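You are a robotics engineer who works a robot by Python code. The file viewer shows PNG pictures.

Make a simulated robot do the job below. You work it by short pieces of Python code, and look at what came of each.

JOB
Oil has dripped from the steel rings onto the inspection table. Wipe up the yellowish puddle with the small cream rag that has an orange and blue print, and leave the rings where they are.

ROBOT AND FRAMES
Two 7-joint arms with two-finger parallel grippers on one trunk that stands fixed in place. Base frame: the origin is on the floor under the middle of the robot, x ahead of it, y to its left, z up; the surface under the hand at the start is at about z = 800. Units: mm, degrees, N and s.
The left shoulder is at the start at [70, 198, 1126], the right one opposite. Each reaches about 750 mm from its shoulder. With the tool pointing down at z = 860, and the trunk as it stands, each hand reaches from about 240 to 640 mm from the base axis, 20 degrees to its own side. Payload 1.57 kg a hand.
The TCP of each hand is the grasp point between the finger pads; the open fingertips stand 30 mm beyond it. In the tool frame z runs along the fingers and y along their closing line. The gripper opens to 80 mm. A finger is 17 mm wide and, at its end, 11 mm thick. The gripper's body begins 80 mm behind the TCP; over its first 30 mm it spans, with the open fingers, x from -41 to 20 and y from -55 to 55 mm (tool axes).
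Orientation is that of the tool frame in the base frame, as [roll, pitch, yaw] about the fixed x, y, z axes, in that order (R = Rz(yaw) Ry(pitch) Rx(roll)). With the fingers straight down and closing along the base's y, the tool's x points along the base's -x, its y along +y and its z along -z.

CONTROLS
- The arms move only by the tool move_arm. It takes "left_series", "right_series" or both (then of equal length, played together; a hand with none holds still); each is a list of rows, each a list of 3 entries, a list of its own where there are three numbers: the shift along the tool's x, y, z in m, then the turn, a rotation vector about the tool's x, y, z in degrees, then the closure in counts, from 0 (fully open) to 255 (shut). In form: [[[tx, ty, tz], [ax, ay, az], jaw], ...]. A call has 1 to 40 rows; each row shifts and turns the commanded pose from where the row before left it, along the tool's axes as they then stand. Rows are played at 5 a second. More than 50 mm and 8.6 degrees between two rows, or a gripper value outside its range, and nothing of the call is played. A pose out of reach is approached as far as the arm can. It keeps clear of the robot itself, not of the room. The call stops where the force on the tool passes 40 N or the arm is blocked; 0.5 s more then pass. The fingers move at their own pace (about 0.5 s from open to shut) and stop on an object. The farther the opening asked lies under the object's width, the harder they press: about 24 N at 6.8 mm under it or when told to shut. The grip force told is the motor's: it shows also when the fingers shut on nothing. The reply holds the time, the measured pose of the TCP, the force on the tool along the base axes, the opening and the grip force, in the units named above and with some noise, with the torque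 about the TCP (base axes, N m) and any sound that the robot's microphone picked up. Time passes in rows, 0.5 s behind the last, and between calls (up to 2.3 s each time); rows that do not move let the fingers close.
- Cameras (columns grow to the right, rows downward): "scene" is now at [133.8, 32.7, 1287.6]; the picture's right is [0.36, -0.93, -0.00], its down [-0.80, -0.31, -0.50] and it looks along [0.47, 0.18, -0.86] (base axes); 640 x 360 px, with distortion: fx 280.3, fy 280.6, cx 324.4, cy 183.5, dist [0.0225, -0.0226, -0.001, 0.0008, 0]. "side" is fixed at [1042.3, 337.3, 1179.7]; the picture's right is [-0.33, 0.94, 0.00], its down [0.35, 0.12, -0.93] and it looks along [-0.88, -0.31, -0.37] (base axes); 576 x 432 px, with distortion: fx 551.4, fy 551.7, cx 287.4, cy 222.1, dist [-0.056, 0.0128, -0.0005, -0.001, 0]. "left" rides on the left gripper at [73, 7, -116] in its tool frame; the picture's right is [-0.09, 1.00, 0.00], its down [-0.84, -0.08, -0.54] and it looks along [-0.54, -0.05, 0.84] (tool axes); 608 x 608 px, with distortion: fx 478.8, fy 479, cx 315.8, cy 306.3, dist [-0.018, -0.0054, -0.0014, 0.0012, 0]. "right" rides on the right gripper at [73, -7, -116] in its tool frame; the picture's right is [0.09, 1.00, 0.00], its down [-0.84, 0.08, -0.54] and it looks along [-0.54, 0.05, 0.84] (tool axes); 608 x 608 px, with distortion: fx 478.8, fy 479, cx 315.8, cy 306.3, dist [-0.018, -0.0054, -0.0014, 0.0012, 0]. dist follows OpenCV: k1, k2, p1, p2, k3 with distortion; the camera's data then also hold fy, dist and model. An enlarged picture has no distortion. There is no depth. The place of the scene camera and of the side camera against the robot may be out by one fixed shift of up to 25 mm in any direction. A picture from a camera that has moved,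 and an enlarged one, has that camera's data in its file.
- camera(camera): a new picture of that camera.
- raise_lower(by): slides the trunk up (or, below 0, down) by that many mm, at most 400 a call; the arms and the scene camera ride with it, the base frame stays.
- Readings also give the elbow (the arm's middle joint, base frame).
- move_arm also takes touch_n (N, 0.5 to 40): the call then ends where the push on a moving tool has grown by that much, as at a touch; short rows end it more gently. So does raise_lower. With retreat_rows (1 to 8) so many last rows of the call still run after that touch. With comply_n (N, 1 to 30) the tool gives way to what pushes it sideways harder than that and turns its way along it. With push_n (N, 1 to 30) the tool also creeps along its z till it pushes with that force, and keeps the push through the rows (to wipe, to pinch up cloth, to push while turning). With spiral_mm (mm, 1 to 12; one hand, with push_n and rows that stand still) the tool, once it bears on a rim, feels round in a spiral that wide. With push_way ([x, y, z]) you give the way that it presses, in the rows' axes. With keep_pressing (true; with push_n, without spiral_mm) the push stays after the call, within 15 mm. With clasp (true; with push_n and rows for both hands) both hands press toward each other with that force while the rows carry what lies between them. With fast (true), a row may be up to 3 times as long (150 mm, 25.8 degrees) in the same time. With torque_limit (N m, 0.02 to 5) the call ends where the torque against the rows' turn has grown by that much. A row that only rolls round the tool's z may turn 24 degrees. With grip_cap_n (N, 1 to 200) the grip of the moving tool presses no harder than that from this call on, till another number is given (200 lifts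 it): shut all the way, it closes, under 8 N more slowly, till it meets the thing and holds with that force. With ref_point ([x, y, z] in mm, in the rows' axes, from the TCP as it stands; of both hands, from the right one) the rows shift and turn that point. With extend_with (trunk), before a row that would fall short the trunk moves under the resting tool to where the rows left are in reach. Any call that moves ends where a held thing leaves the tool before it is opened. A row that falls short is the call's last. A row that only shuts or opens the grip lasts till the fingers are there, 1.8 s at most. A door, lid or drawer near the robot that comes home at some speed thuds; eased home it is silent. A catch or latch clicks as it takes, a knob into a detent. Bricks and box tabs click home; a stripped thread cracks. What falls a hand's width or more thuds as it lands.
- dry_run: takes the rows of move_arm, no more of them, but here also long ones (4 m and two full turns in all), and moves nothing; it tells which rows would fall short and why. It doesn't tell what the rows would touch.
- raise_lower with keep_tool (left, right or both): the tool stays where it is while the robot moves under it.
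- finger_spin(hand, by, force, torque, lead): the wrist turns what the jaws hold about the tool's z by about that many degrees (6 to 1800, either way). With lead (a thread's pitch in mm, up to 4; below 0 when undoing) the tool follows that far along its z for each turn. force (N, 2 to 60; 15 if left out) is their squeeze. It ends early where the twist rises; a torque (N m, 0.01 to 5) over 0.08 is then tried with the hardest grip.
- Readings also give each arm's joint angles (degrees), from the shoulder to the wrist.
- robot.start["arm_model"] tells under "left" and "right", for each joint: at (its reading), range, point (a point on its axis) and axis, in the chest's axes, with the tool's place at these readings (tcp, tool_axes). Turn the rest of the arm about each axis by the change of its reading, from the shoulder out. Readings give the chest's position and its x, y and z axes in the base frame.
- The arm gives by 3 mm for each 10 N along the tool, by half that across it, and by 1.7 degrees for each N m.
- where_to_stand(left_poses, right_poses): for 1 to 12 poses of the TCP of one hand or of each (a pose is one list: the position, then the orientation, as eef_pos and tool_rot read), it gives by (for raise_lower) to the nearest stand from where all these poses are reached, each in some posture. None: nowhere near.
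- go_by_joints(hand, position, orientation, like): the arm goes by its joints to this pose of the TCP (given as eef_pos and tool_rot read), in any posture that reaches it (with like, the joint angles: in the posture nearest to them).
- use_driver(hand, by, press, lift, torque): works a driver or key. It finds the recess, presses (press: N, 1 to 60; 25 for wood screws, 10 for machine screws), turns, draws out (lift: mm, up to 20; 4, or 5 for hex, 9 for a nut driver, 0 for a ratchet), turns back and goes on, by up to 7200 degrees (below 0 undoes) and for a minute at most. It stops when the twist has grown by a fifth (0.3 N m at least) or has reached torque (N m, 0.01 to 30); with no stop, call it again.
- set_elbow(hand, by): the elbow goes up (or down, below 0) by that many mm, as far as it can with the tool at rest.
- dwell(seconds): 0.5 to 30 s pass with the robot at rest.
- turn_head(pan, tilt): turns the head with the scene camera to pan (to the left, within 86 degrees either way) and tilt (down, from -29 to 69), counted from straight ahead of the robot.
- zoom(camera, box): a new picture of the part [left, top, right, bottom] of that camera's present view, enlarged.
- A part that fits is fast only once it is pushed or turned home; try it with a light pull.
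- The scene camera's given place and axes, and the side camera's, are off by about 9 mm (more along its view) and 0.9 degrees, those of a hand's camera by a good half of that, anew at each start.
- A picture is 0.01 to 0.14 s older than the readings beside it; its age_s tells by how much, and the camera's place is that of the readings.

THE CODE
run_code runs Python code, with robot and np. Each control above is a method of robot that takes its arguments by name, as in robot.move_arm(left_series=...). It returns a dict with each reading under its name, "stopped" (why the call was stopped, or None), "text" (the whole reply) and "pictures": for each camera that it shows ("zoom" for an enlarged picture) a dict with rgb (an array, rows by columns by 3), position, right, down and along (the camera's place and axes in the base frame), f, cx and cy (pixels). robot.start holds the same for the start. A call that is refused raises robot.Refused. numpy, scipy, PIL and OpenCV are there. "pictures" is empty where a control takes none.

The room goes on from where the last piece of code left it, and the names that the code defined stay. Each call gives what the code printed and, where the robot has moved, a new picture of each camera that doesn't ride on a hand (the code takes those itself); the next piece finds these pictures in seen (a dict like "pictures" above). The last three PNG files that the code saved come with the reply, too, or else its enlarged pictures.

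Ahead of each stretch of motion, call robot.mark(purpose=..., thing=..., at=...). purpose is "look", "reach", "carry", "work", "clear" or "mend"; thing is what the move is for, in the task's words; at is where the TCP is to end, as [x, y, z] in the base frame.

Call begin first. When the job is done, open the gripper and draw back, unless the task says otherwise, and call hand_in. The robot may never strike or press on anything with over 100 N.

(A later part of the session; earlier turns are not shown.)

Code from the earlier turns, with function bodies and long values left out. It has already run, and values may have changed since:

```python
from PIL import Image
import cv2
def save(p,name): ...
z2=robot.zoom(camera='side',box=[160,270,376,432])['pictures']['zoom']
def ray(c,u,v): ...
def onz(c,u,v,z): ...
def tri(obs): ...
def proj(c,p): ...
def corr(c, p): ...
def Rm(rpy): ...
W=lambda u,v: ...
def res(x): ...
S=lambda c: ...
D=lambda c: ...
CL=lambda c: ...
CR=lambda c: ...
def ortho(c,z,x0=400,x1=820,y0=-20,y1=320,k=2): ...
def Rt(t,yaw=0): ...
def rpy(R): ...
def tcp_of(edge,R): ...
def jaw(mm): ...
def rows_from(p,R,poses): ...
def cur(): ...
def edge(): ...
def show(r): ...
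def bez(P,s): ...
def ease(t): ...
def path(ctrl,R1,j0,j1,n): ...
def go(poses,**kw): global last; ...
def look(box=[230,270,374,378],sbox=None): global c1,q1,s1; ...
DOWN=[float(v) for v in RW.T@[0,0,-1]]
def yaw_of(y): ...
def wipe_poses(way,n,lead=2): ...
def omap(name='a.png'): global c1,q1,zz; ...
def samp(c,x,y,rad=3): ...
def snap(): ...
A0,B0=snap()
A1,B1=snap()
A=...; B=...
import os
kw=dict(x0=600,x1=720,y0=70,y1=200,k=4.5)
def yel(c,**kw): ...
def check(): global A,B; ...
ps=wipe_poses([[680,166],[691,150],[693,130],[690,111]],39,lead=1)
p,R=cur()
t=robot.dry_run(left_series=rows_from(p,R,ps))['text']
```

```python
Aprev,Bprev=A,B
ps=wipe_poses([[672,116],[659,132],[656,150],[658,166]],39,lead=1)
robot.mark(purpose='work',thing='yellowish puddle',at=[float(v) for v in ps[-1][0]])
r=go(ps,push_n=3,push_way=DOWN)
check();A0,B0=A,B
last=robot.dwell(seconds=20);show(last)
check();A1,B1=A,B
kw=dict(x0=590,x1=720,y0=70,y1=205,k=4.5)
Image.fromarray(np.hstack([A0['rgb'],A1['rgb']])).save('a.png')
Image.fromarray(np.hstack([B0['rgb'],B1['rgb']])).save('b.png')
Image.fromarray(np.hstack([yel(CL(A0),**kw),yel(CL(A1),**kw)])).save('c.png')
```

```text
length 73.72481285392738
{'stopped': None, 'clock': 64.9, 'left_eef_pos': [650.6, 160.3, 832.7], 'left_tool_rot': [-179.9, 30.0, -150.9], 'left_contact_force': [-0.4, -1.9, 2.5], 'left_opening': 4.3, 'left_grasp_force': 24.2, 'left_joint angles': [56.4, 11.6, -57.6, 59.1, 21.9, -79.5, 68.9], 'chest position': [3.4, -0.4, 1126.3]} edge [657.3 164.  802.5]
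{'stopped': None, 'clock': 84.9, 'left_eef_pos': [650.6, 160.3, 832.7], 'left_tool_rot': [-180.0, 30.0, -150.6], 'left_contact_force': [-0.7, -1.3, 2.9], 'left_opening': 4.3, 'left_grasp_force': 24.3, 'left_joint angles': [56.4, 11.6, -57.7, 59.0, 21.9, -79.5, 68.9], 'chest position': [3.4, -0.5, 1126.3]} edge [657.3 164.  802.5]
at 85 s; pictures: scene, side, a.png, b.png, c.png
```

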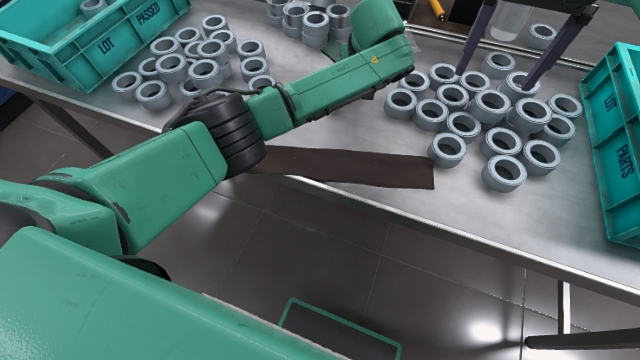

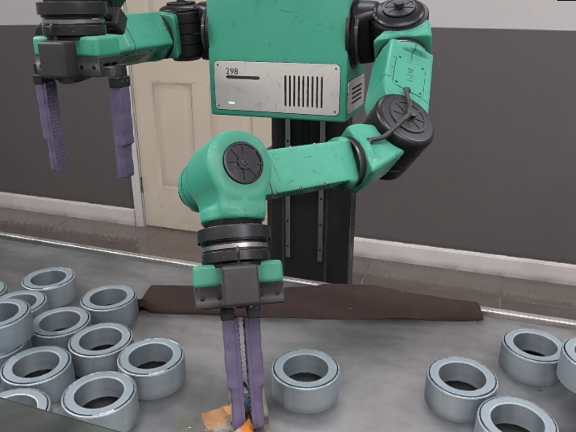

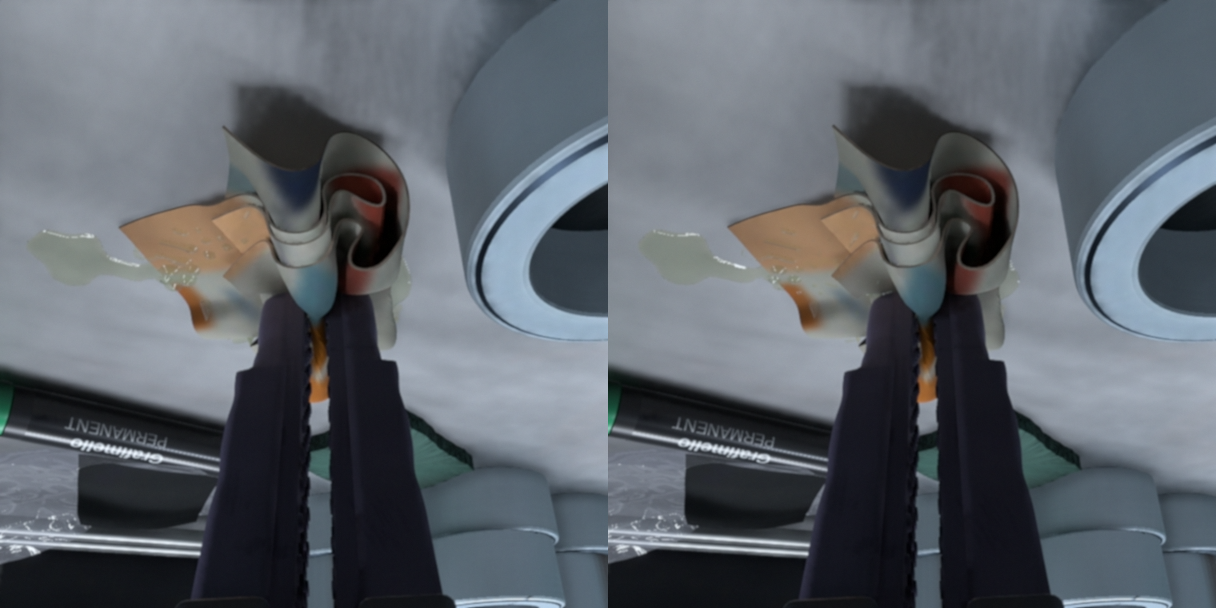

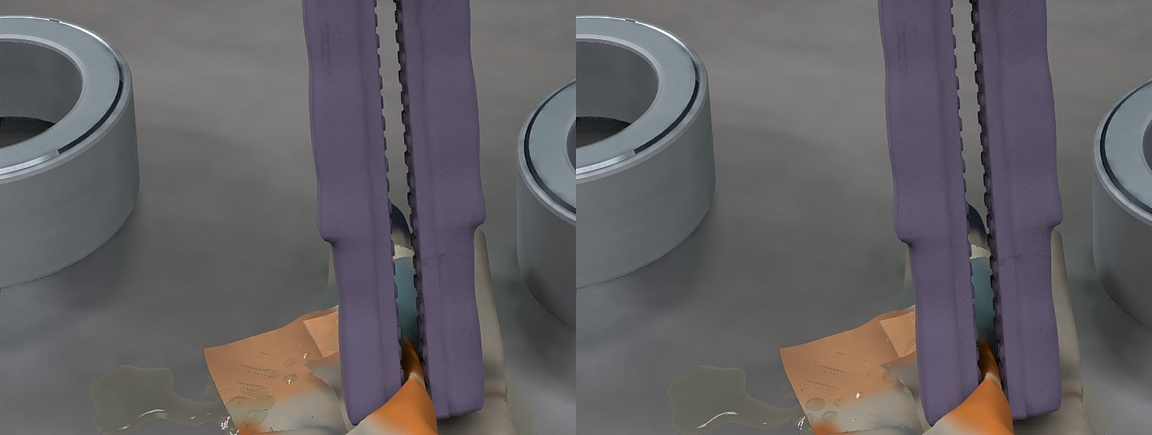

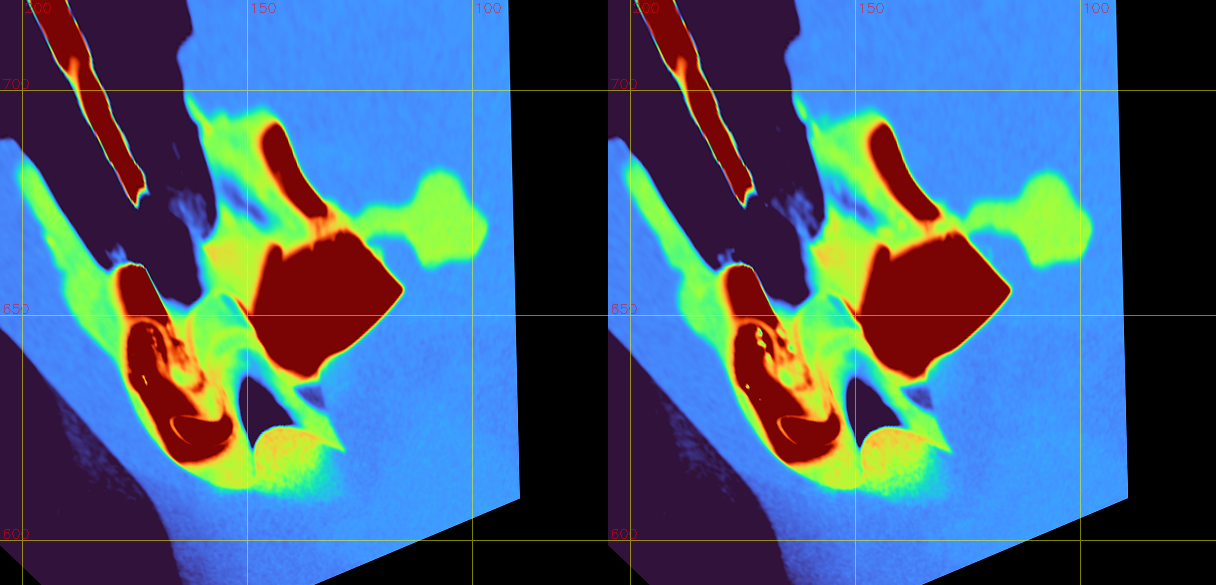

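```python
def yaw_of(y): return 5+(y-108)*0.42+max(0,y-165)*0.45
ps=wipe_poses([[658,178],[668,181],[674,168],[670,148],[669,126],[671,107]],39,lead=1)
p,R=cur();t=robot.dry_run(left_series=rows_from(p,R,ps))['text'];print(t)
if t.startswith('every'):
    robot.mark(purpose='work',thing='yellowish puddle',at=[float(v) for v in ps[-1][0]])
    r=go(ps,push_n=5,push_way=DOWN)
    def check():
        global A,B,C
        A=robot.zoom(camera='left',box=[40,20,600,580])['pictures']['zoom']
        B=robot.zoom(camera='side',box=[155,335,295,432])['pictures']['zoom']
        kw=dict(x0=590,x1=720,y0=70,y1=205,k=4.5)
        save(A,'a.png');save(B,'b.png')
        Image.fromarray(np.hstack([yel(CL(A),**kw),yel(D(B),**kw)])).save('c.png')
    check()
```

```text
length 100.25186489217299
every row is in reach
{'stopped': None, 'clock': 93.3, 'left_eef_pos': [664.2, 108.6, 832.2], 'left_tool_rot': [-179.9, 30.3, -175.1], 'left_contact_force': [-0.4, 2.0, 4.5], 'left_opening': 4.3, 'left_grasp_force': 23.9, 'left_joint angles': [56.5, 10.4, -57.6, 59.6, 27.6, -70.4, 47.0], 'chest position': [2.8, 0.1, 1126.3]} edge [672.  109.2 802. ]
at 93 s; pictures: scene, side, a.png, b.png, c.png
```

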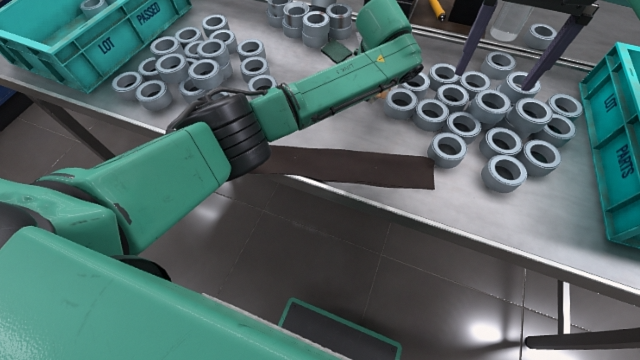

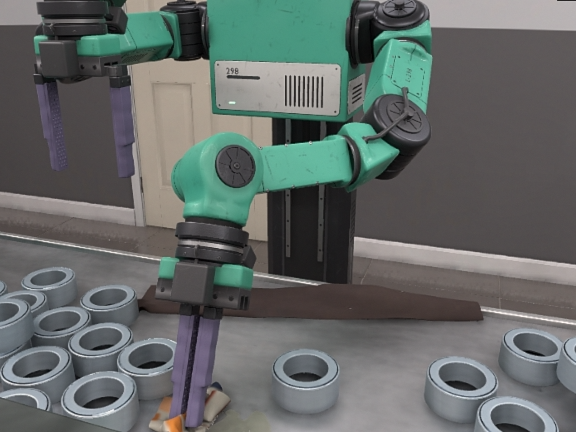

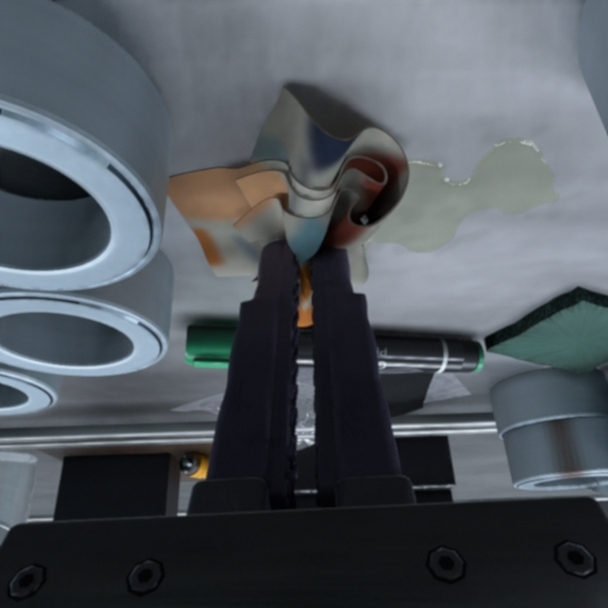

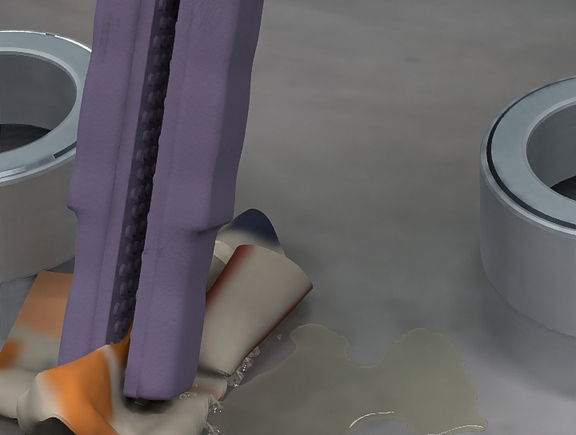

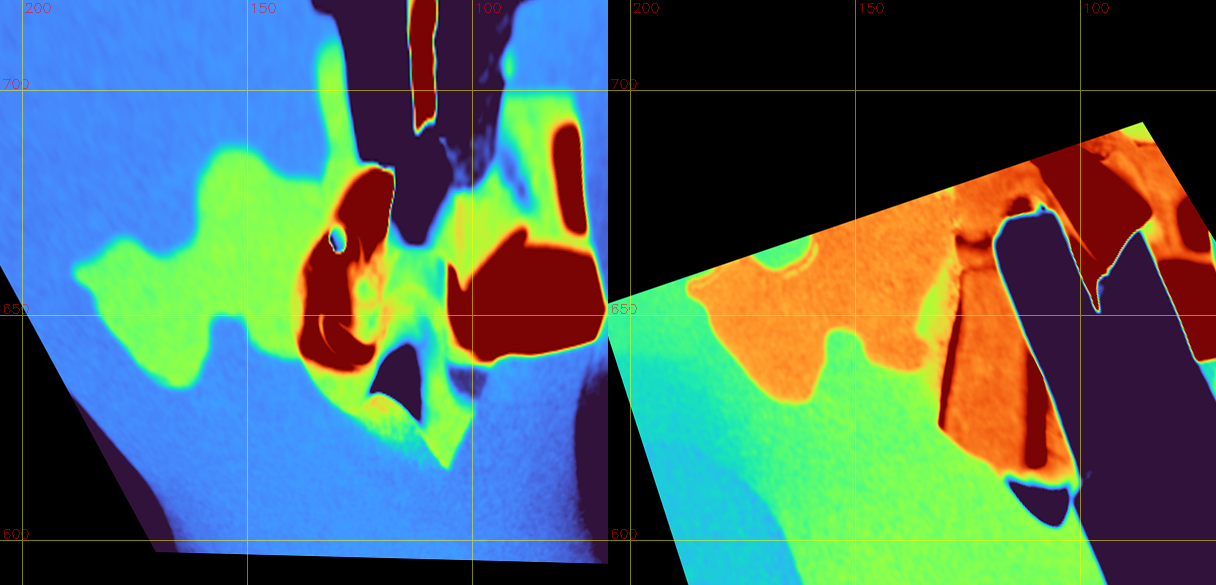

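```python
ps=wipe_poses([[660,122],[645,140],[640,160],[648,173],[659,179],[664,165],[678,153],[676,134],[660,130],[650,148],[648,168],[658,173],[664,152],[672,132],[682,114]],39,lead=1)
p,R=cur();t=robot.dry_run(left_series=rows_from(p,R,ps))['text'];print(t)
if t.startswith('every'):
    robot.mark(purpose='work',thing='yellowish puddle',at=[float(v) for v in ps[-1][0]])
    r=go(ps,push_n=5,push_way=DOWN)
    check()
```

```text
length 274.10350063853764
every row is in reach
{'stopped': None, 'clock': 101.9, 'left_eef_pos': [674.4, 113.0, 832.4], 'left_tool_rot': [179.9, 29.6, -172.7], 'left_contact_force': [0.1, 0.6, 4.3], 'left_opening': 4.3, 'left_grasp_force': 24.0, 'left_joint angles': [58.4, 5.4, -54.2, 50.7, 25.3, -69.6, 45.3], 'chest position': [2.9, -0.1, 1126.3]} edge [681.8 114.  802.1]
at 102 s; pictures: scene, side, a.png, b.png, c.png
```

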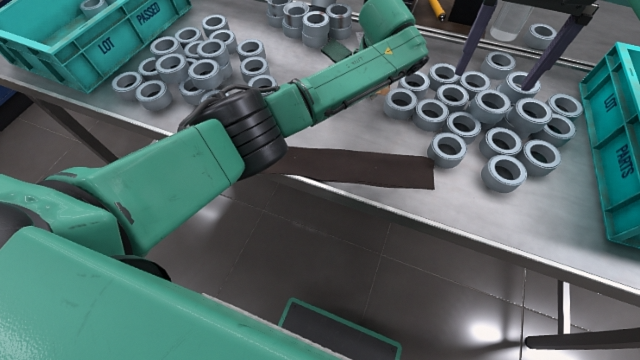

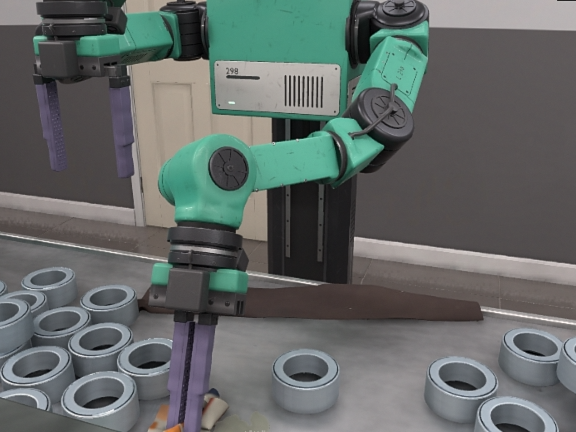

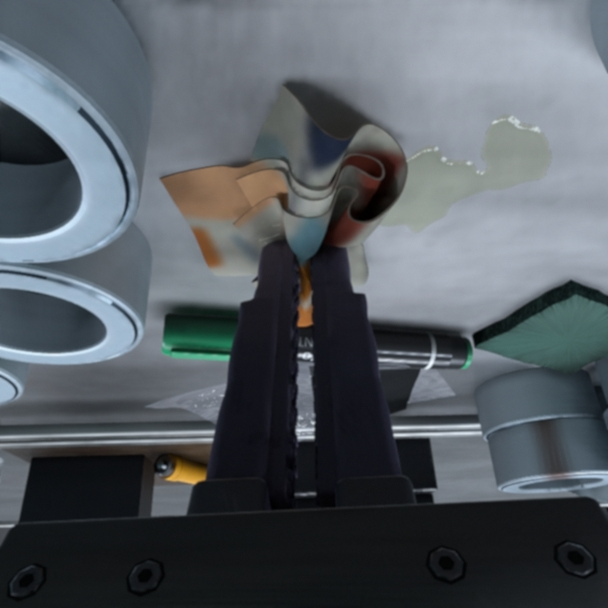

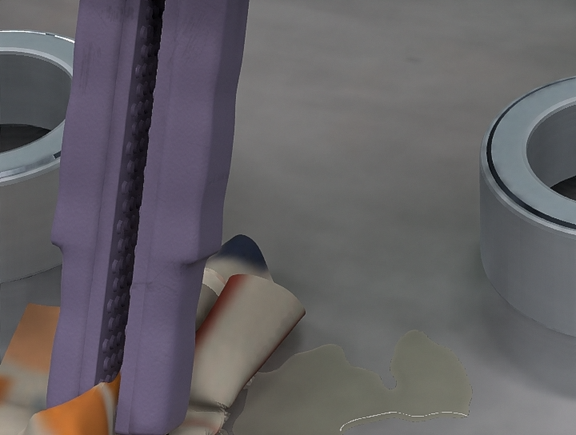

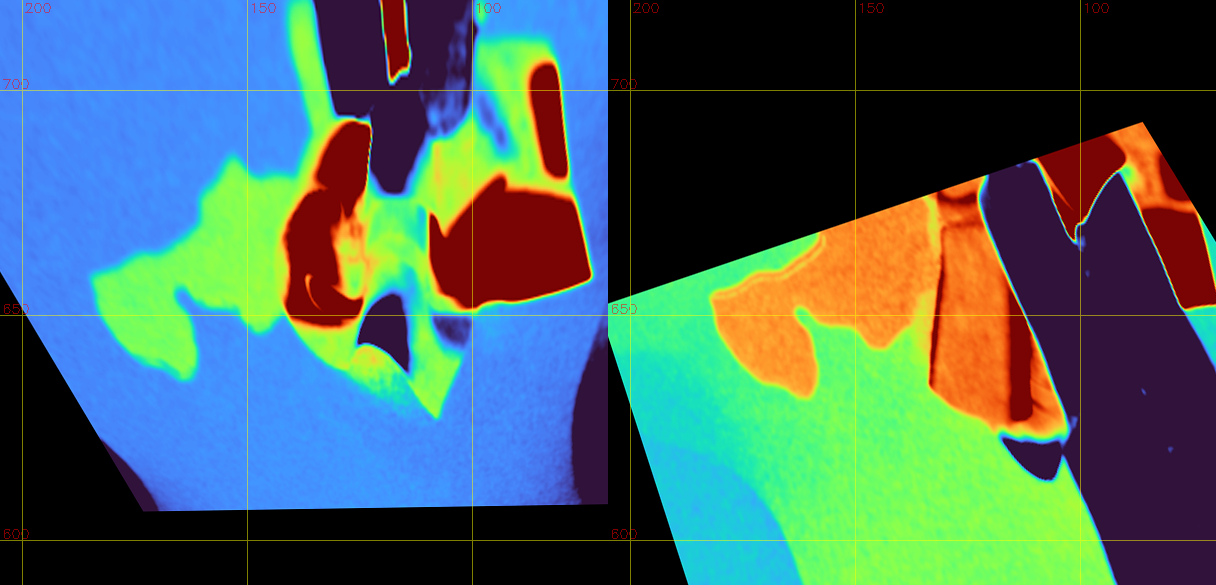

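```python
ps=wipe_poses([[668,110],[656,124],[651,146],[642,163],[646,175],[656,174],[661,158],[673,148],[670,132],[658,136],[652,156],[640,164],[646,176],[657,168],[667,150],[662,138],[651,148],[646,163],[650,176]],39,lead=1)
p,R=cur();t=robot.dry_run(left_series=rows_from(p,R,ps))['text'];print(t)
if t.startswith('every'):
    robot.mark(purpose='work',thing='yellowish puddle',at=[float(v) for v in ps[-1][0]])
    r=go(ps,push_n=5,push_way=DOWN)
    check()
```

```text
length 298.76590889496117
every row is in reach
{'stopped': None, 'clock': 110.3, 'left_eef_pos': [643.9, 167.9, 832.2], 'left_tool_rot': [-179.7, 29.9, -141.9], 'left_contact_force': [-0.3, -1.4, 5.0], 'left_opening': 4.3, 'left_grasp_force': 24.5, 'left_joint angles': [53.2, 5.3, -46.8, 54.4, 10.3, -83.4, 71.4], 'chest position': [2.9, -0.9, 1126.3]} edge [650.  172.5 802. ]
at 110 s; pictures: scene, side, a.png, b.png, c.png
```

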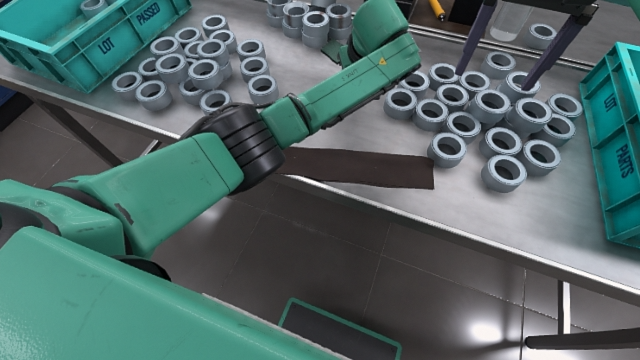

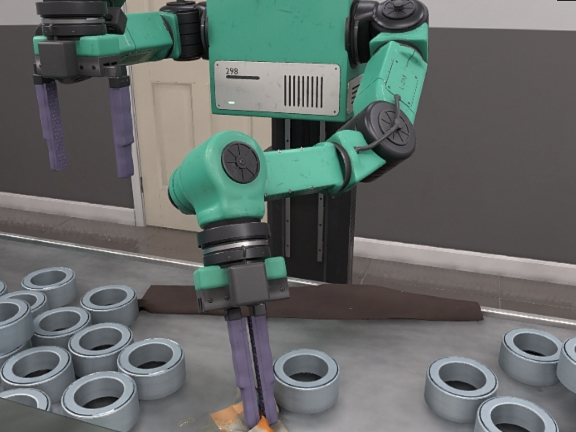

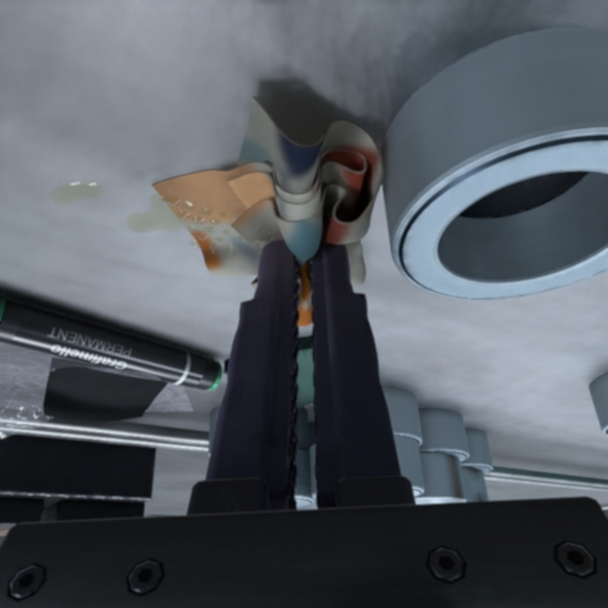

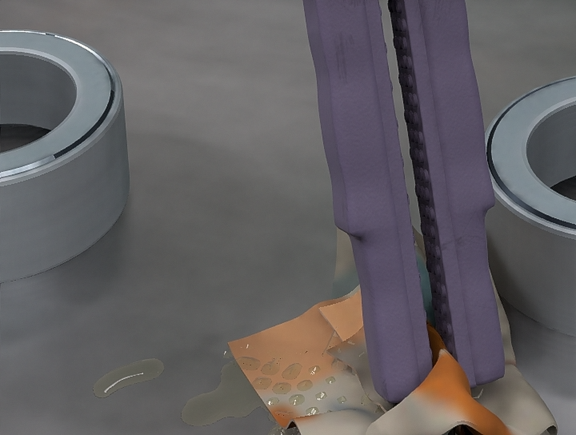

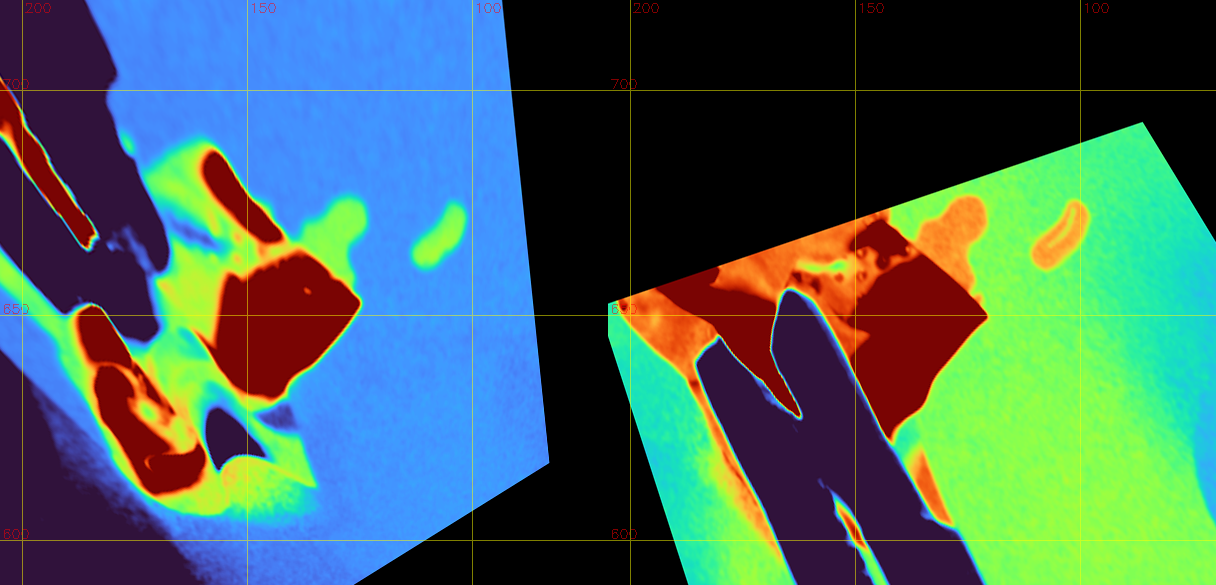

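```python
ps=wipe_poses([[660,158],[666,135],[668,112],[661,110],[657,130],[654,152],[649,169],[643,163],[649,144],[657,124],[665,109],[670,120],[667,142],[660,160],[653,153],[660,132],[676,112]],39,lead=1)
p,R=cur();t=robot.dry_run(left_series=rows_from(p,R,ps))['text'];print(t)
if t.startswith('every'):
    robot.mark(purpose='work',thing='yellowish puddle',at=[float(v) for v in ps[-1][0]])
    r=go(ps,push_n=5,push_way=DOWN)
    check()
```

```text
length 310.25267057807866
every row is in reach
{'stopped': None, 'clock': 118.8, 'left_eef_pos': [668.4, 113.9, 833.2], 'left_tool_rot': [179.8, 30.4, -172.7], 'left_contact_force': [-1.2, 1.2, 5.5], 'left_opening': 4.3, 'left_grasp_force': 24.6, 'left_joint angles': [54.0, 4.2, -46.8, 54.0, 17.9, -71.5, 43.0], 'chest position': [1.3, 0.9, 1127.0]} edge [676.2 115.  803. ]
at 119 s; pictures: scene, side, a.png, b.png, c.png
```

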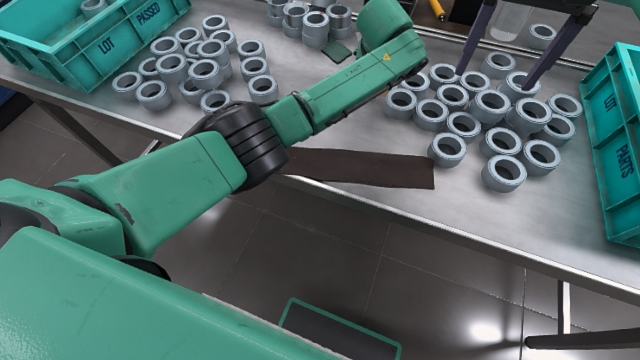

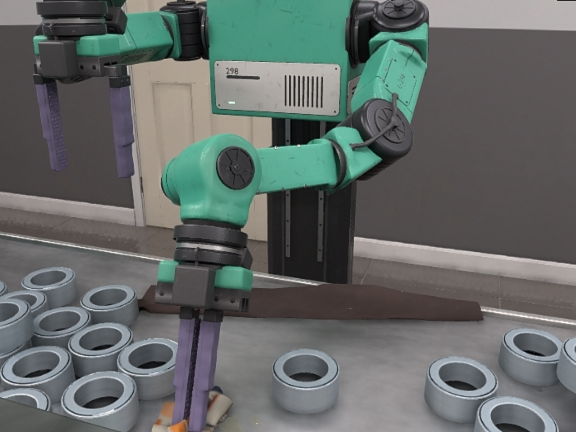

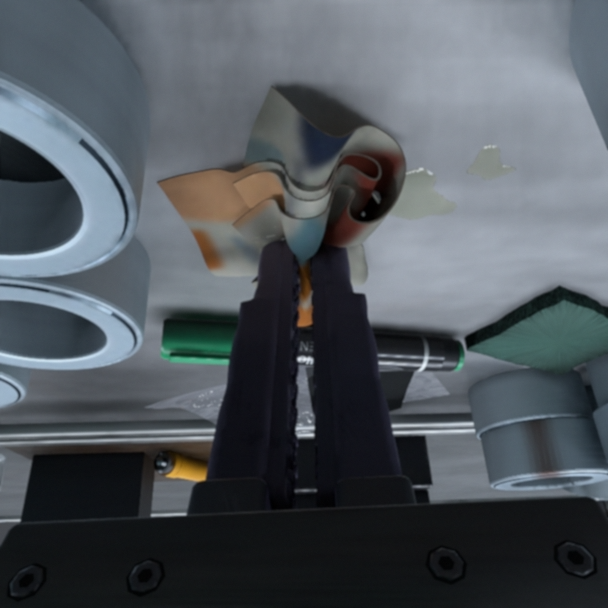

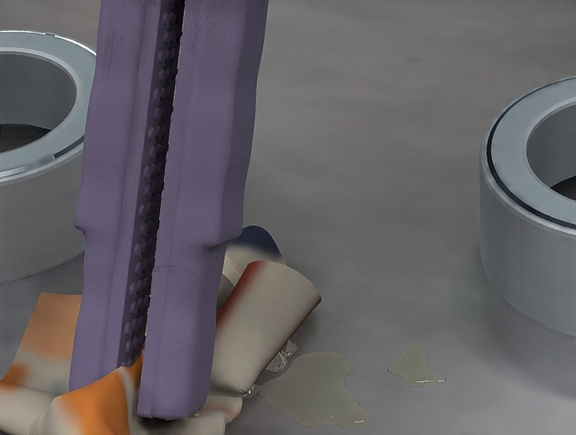

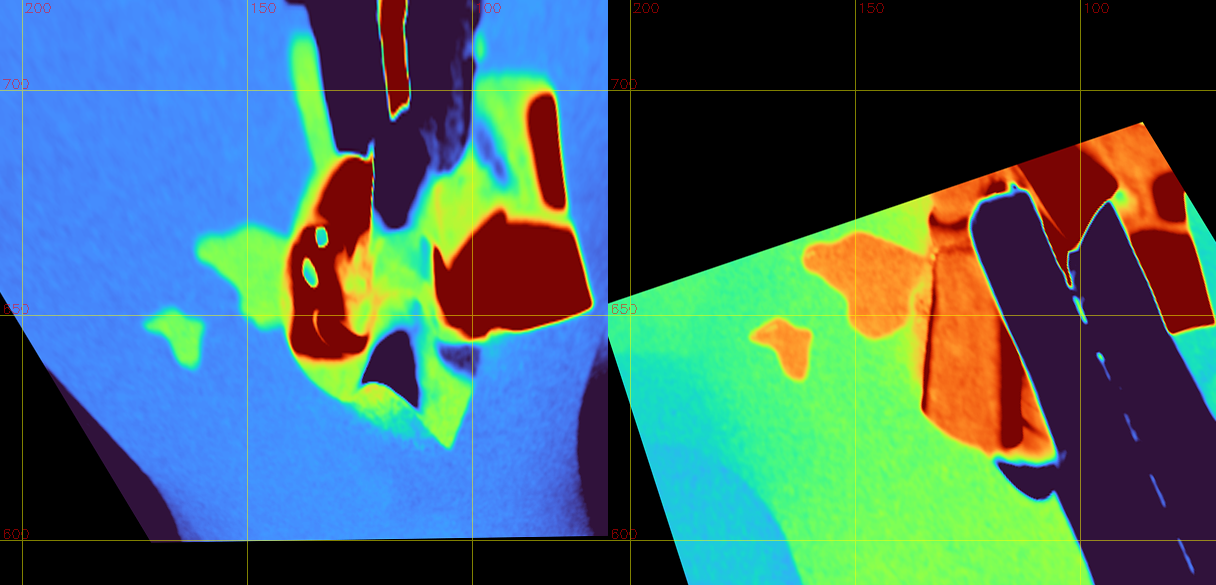

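```python
ps=wipe_poses([[657,124],[643,135],[637,150],[645,161],[654,151],[652,135],[640,130],[634,146],[643,160],[657,152],[659,137],[646,130],[637,142],[643,153],[650,143],[641,130],[622,124]],39,lead=1)
p,R=cur();t=robot.dry_run(left_series=rows_from(p,R,ps))['text'];print(t)
if t.startswith('every'):
    robot.mark(purpose='work',thing='yellowish puddle',at=[float(v) for v in ps[-1][0]])
    r=go(ps,push_n=5,push_way=DOWN)
    check()
```

```text
length 266.5451649146027
every row is in reach
{'stopped': None, 'clock': 127.3, 'left_eef_pos': [614.7, 122.2, 832.7], 'left_tool_rot': [180.0, 29.7, -168.4], 'left_contact_force': [0.8, -0.1, 4.4], 'left_opening': 4.3, 'left_grasp_force': 23.9, 'left_joint angles': [41.2, 9.2, -41.7, 76.7, 10.3, -83.5, 48.6], 'chest position': [2.9, 1.4, 1127.5]} edge [622.  123.7 802.4]
at 127 s; pictures: scene, side, a.png, b.png, c.png
```

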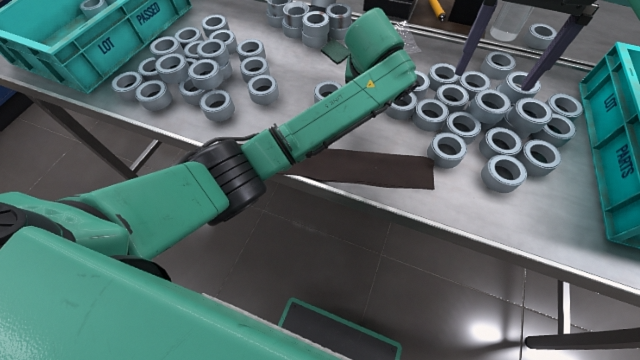

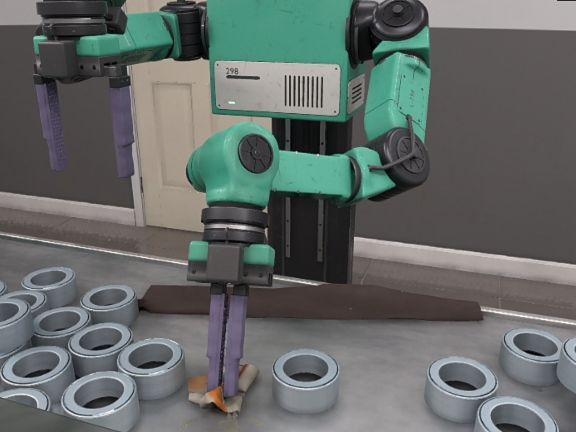

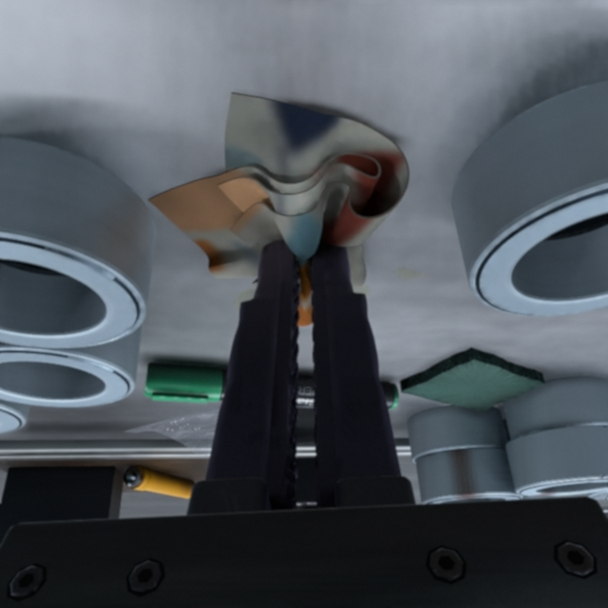

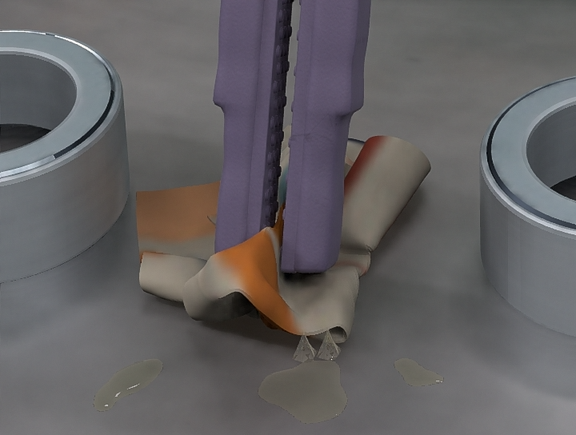

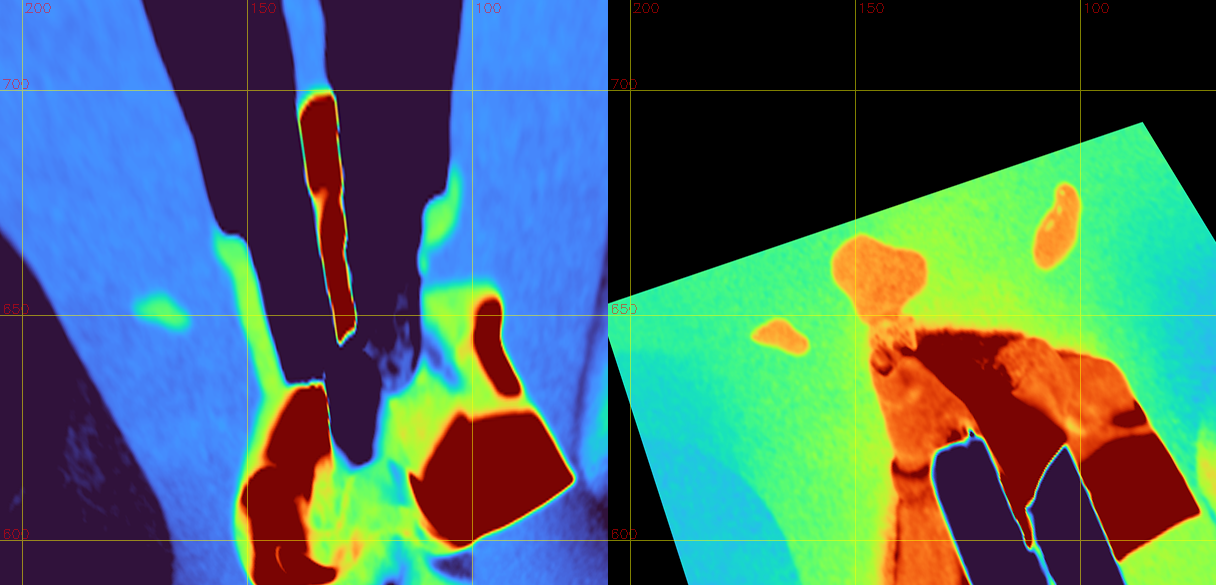

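```python
def circ(c,r,a0,turns,step=60):
    return [[c[0]+r*np.cos(np.radians(a)),c[1]+r*np.sin(np.radians(a))] for a in np.arange(a0,a0+360*turns+1,step)]
ps=wipe_poses([[642,132]]+circ([660,145],8,-90,3),39,lead=1)
robot.mark(purpose='work',thing='yellowish puddle',at=[float(v) for v in ps[-1][0]])
r=go(ps,push_n=5,push_way=DOWN)
ps=wipe_poses([[664,125]]+circ([672,110],6,180,3),39,lead=1)
robot.mark(purpose='work',thing='yellowish puddle',at=[float(v) for v in ps[-1][0]])
r=go(ps,push_n=5,push_way=DOWN)
check()
```

```text
length 184.30832475057016
{'stopped': None, 'clock': 135.8, 'left_eef_pos': [651.3, 135.1, 832.7], 'left_tool_rot': [179.7, 30.0, -163.1], 'left_contact_force': [-1.0, 2.0, 4.6], 'left_opening': 4.3, 'left_grasp_force': 23.8, 'left_joint angles': [49.4, 4.1, -41.4, 59.2, 9.9, -77.9, 50.2], 'chest position': [2.7, -0.0, 1126.6]} edge [658.6 137.5 802.5]
length 136.737253840968
{'stopped': None, 'clock': 144.3, 'left_eef_pos': [659.9, 110.7, 832.0], 'left_tool_rot': [-179.8, 30.1, -173.8], 'left_contact_force': [1.0, 0.7, 5.4], 'left_opening': 4.3, 'left_grasp_force': 24.1, 'left_joint angles': [50.5, 2.9, -41.5, 57.6, 13.9, -73.7, 40.0], 'chest position': [3.1, 0.2, 1126.7]} edge [667.6 111.4 801.8]
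at 144 s; pictures: scene, side, a.png, b.png, c.png
```

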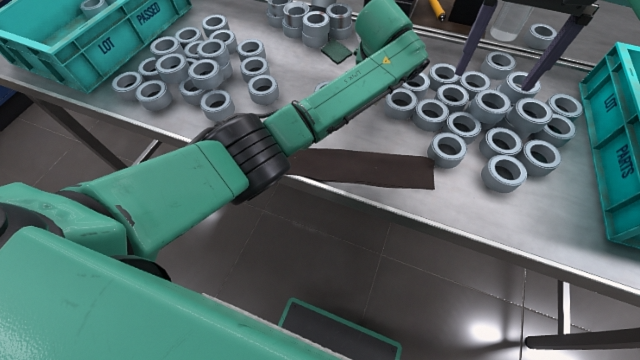

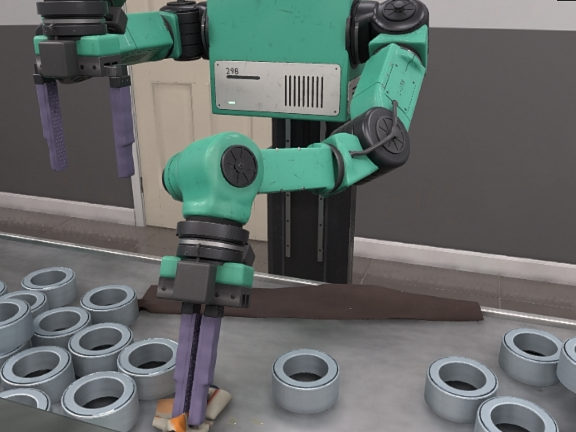

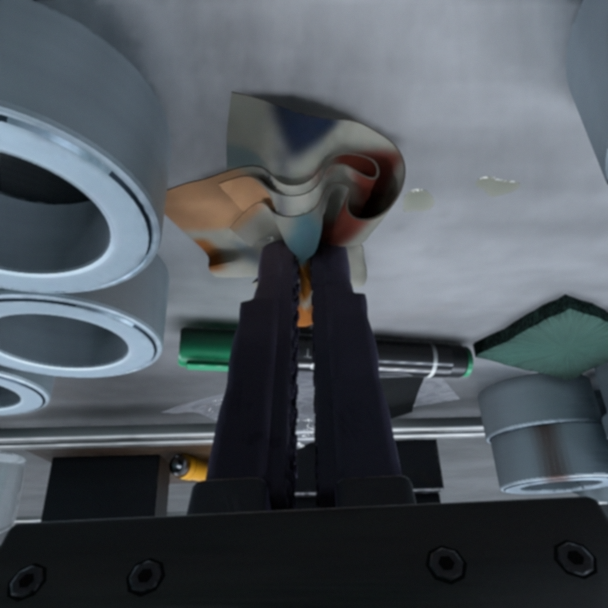

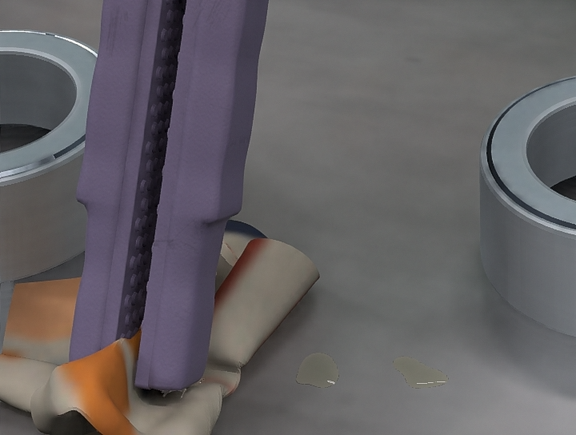

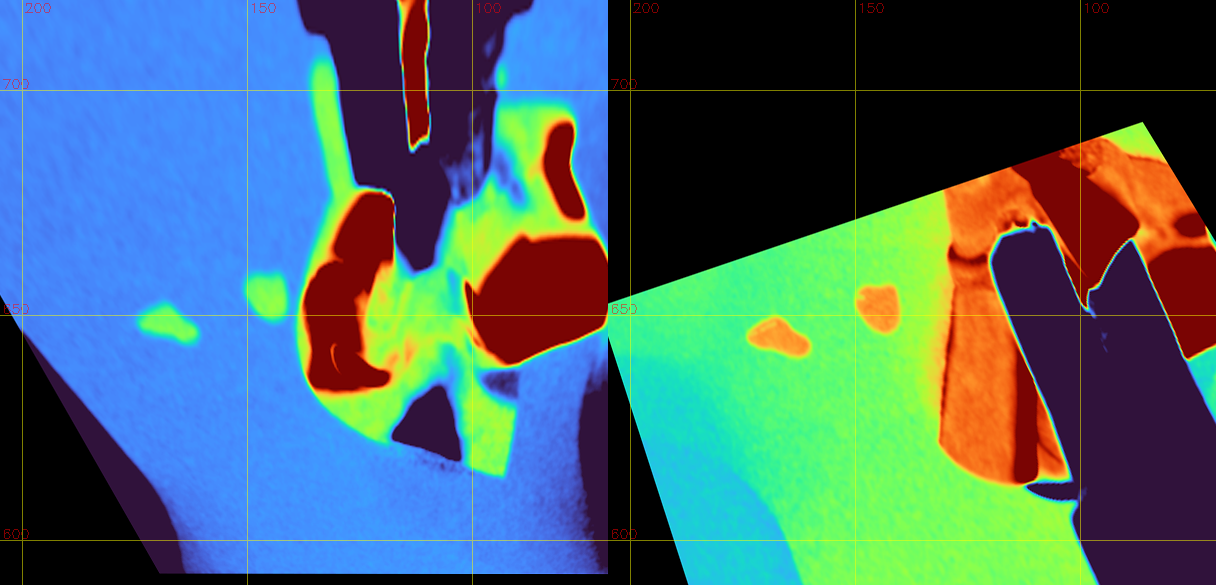

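```python
ps=wipe_poses([[658,128],[652,146]]+circ([652,165],7,-120,3),39,lead=1)
robot.mark(purpose='work',thing='yellowish puddle',at=[float(v) for v in ps[-1][0]])
r=go(ps,push_n=5,push_way=DOWN)
check()
```

```text
length 177.50844961234657
{'stopped': None, 'clock': 152.7, 'left_eef_pos': [642.1, 154.9, 832.3], 'left_tool_rot': [180.0, 30.3, -153.8], 'left_contact_force': [-1.0, 1.7, 5.5], 'left_opening': 4.3, 'left_grasp_force': 23.6, 'left_joint angles': [47.2, 3.2, -37.8, 60.3, 3.5, -81.6, 56.8], 'chest position': [2.5, -0.0, 1126.7]} edge [649.1 158.3 802.1]
at 153 s; pictures: scene, side, a.png, b.png, c.png
```

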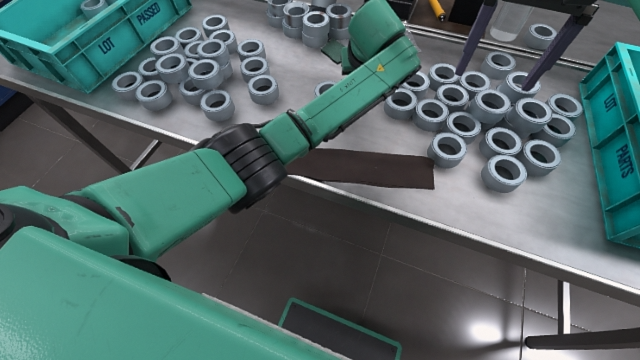

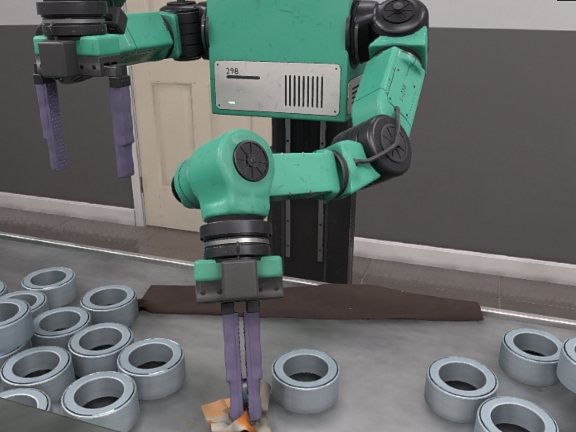

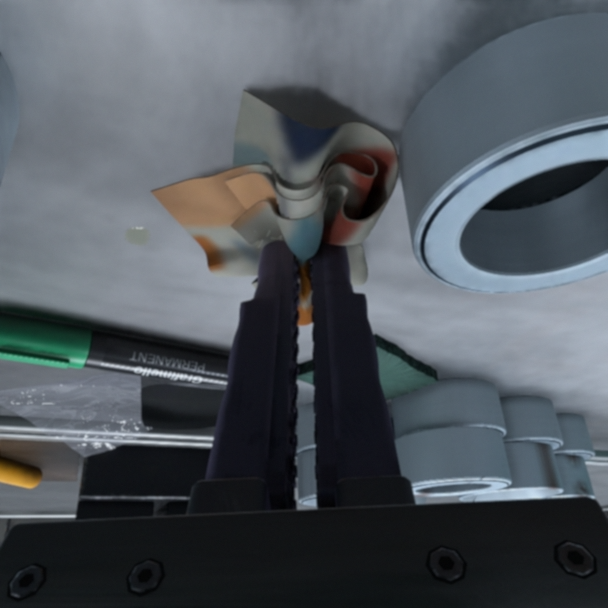

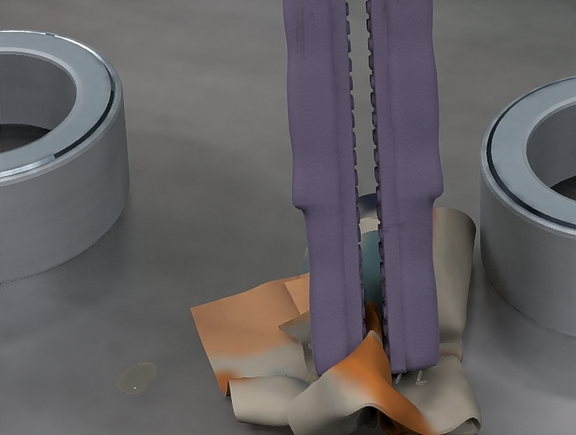

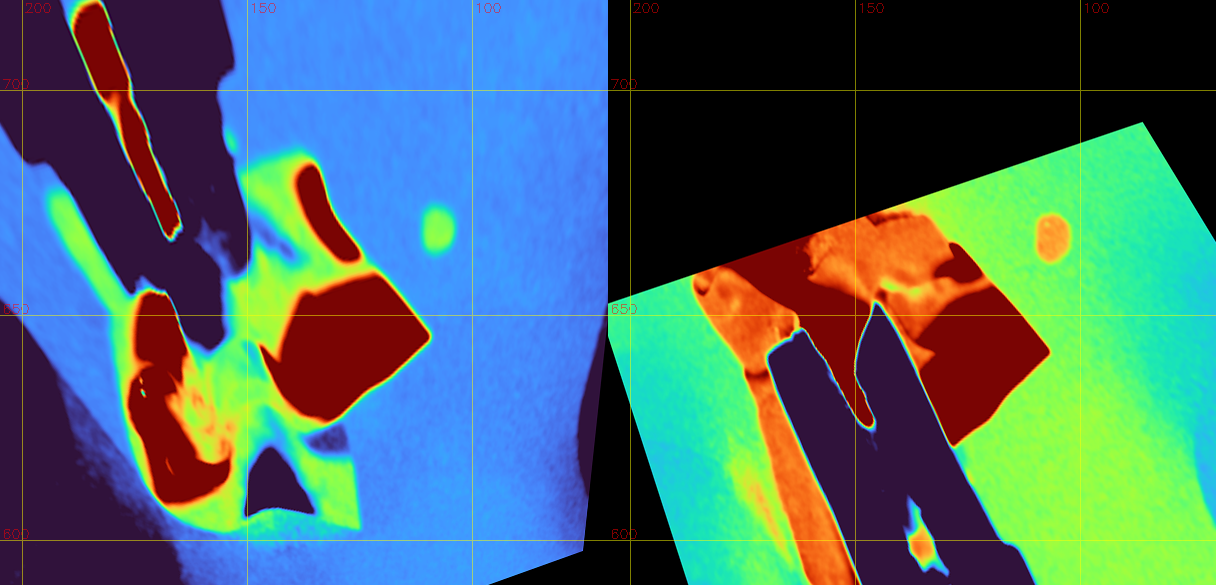

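```python
ps=wipe_poses([[658,172],[670,177],[676,166],[671,152],[677,144],[683,150],[679,158],[671,155]],39,lead=1)
robot.mark(purpose='work',thing='yellowish puddle',at=[float(v) for v in ps[-1][0]])
r=go(ps,push_n=3,push_way=DOWN)
ps=wipe_poses([[672,138],[680,122]]+circ([688,114],6,180,2),39,lead=1)
robot.mark(purpose='work',thing='yellowish puddle',at=[float(v) for v in ps[-1][0]])
r=go(ps,push_n=3,push_way=DOWN)
check()
```

```text
length 92.67336172621981
{'stopped': None, 'clock': 161.0, 'left_eef_pos': [664.1, 150.7, 832.6], 'left_tool_rot': [-180.0, 30.0, -155.3], 'left_contact_force': [1.1, -0.3, 2.4], 'left_opening': 4.3, 'left_grasp_force': 24.0, 'left_joint angles': [53.2, -0.2, -37.6, 48.6, 5.2, -76.2, 54.2], 'chest position': [2.9, 0.1, 1126.5]} edge [671.  153.9 802.4]
length 114.05572690418074
{'stopped': None, 'clock': 169.4, 'left_eef_pos': [674.4, 114.2, 832.7], 'left_tool_rot': [-179.8, 29.8, -171.9], 'left_contact_force': [0.9, 1.3, 3.1], 'left_opening': 4.0, 'left_grasp_force': 24.0, 'left_joint angles': [54.1, -1.3, -38.0, 47.9, 11.3, -70.9, 38.5], 'chest position': [2.9, -0.0, 1126.5]} edge [681.9 115.2 802.4]
at 169 s; pictures: scene, side, a.png, b.png, c.png
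```

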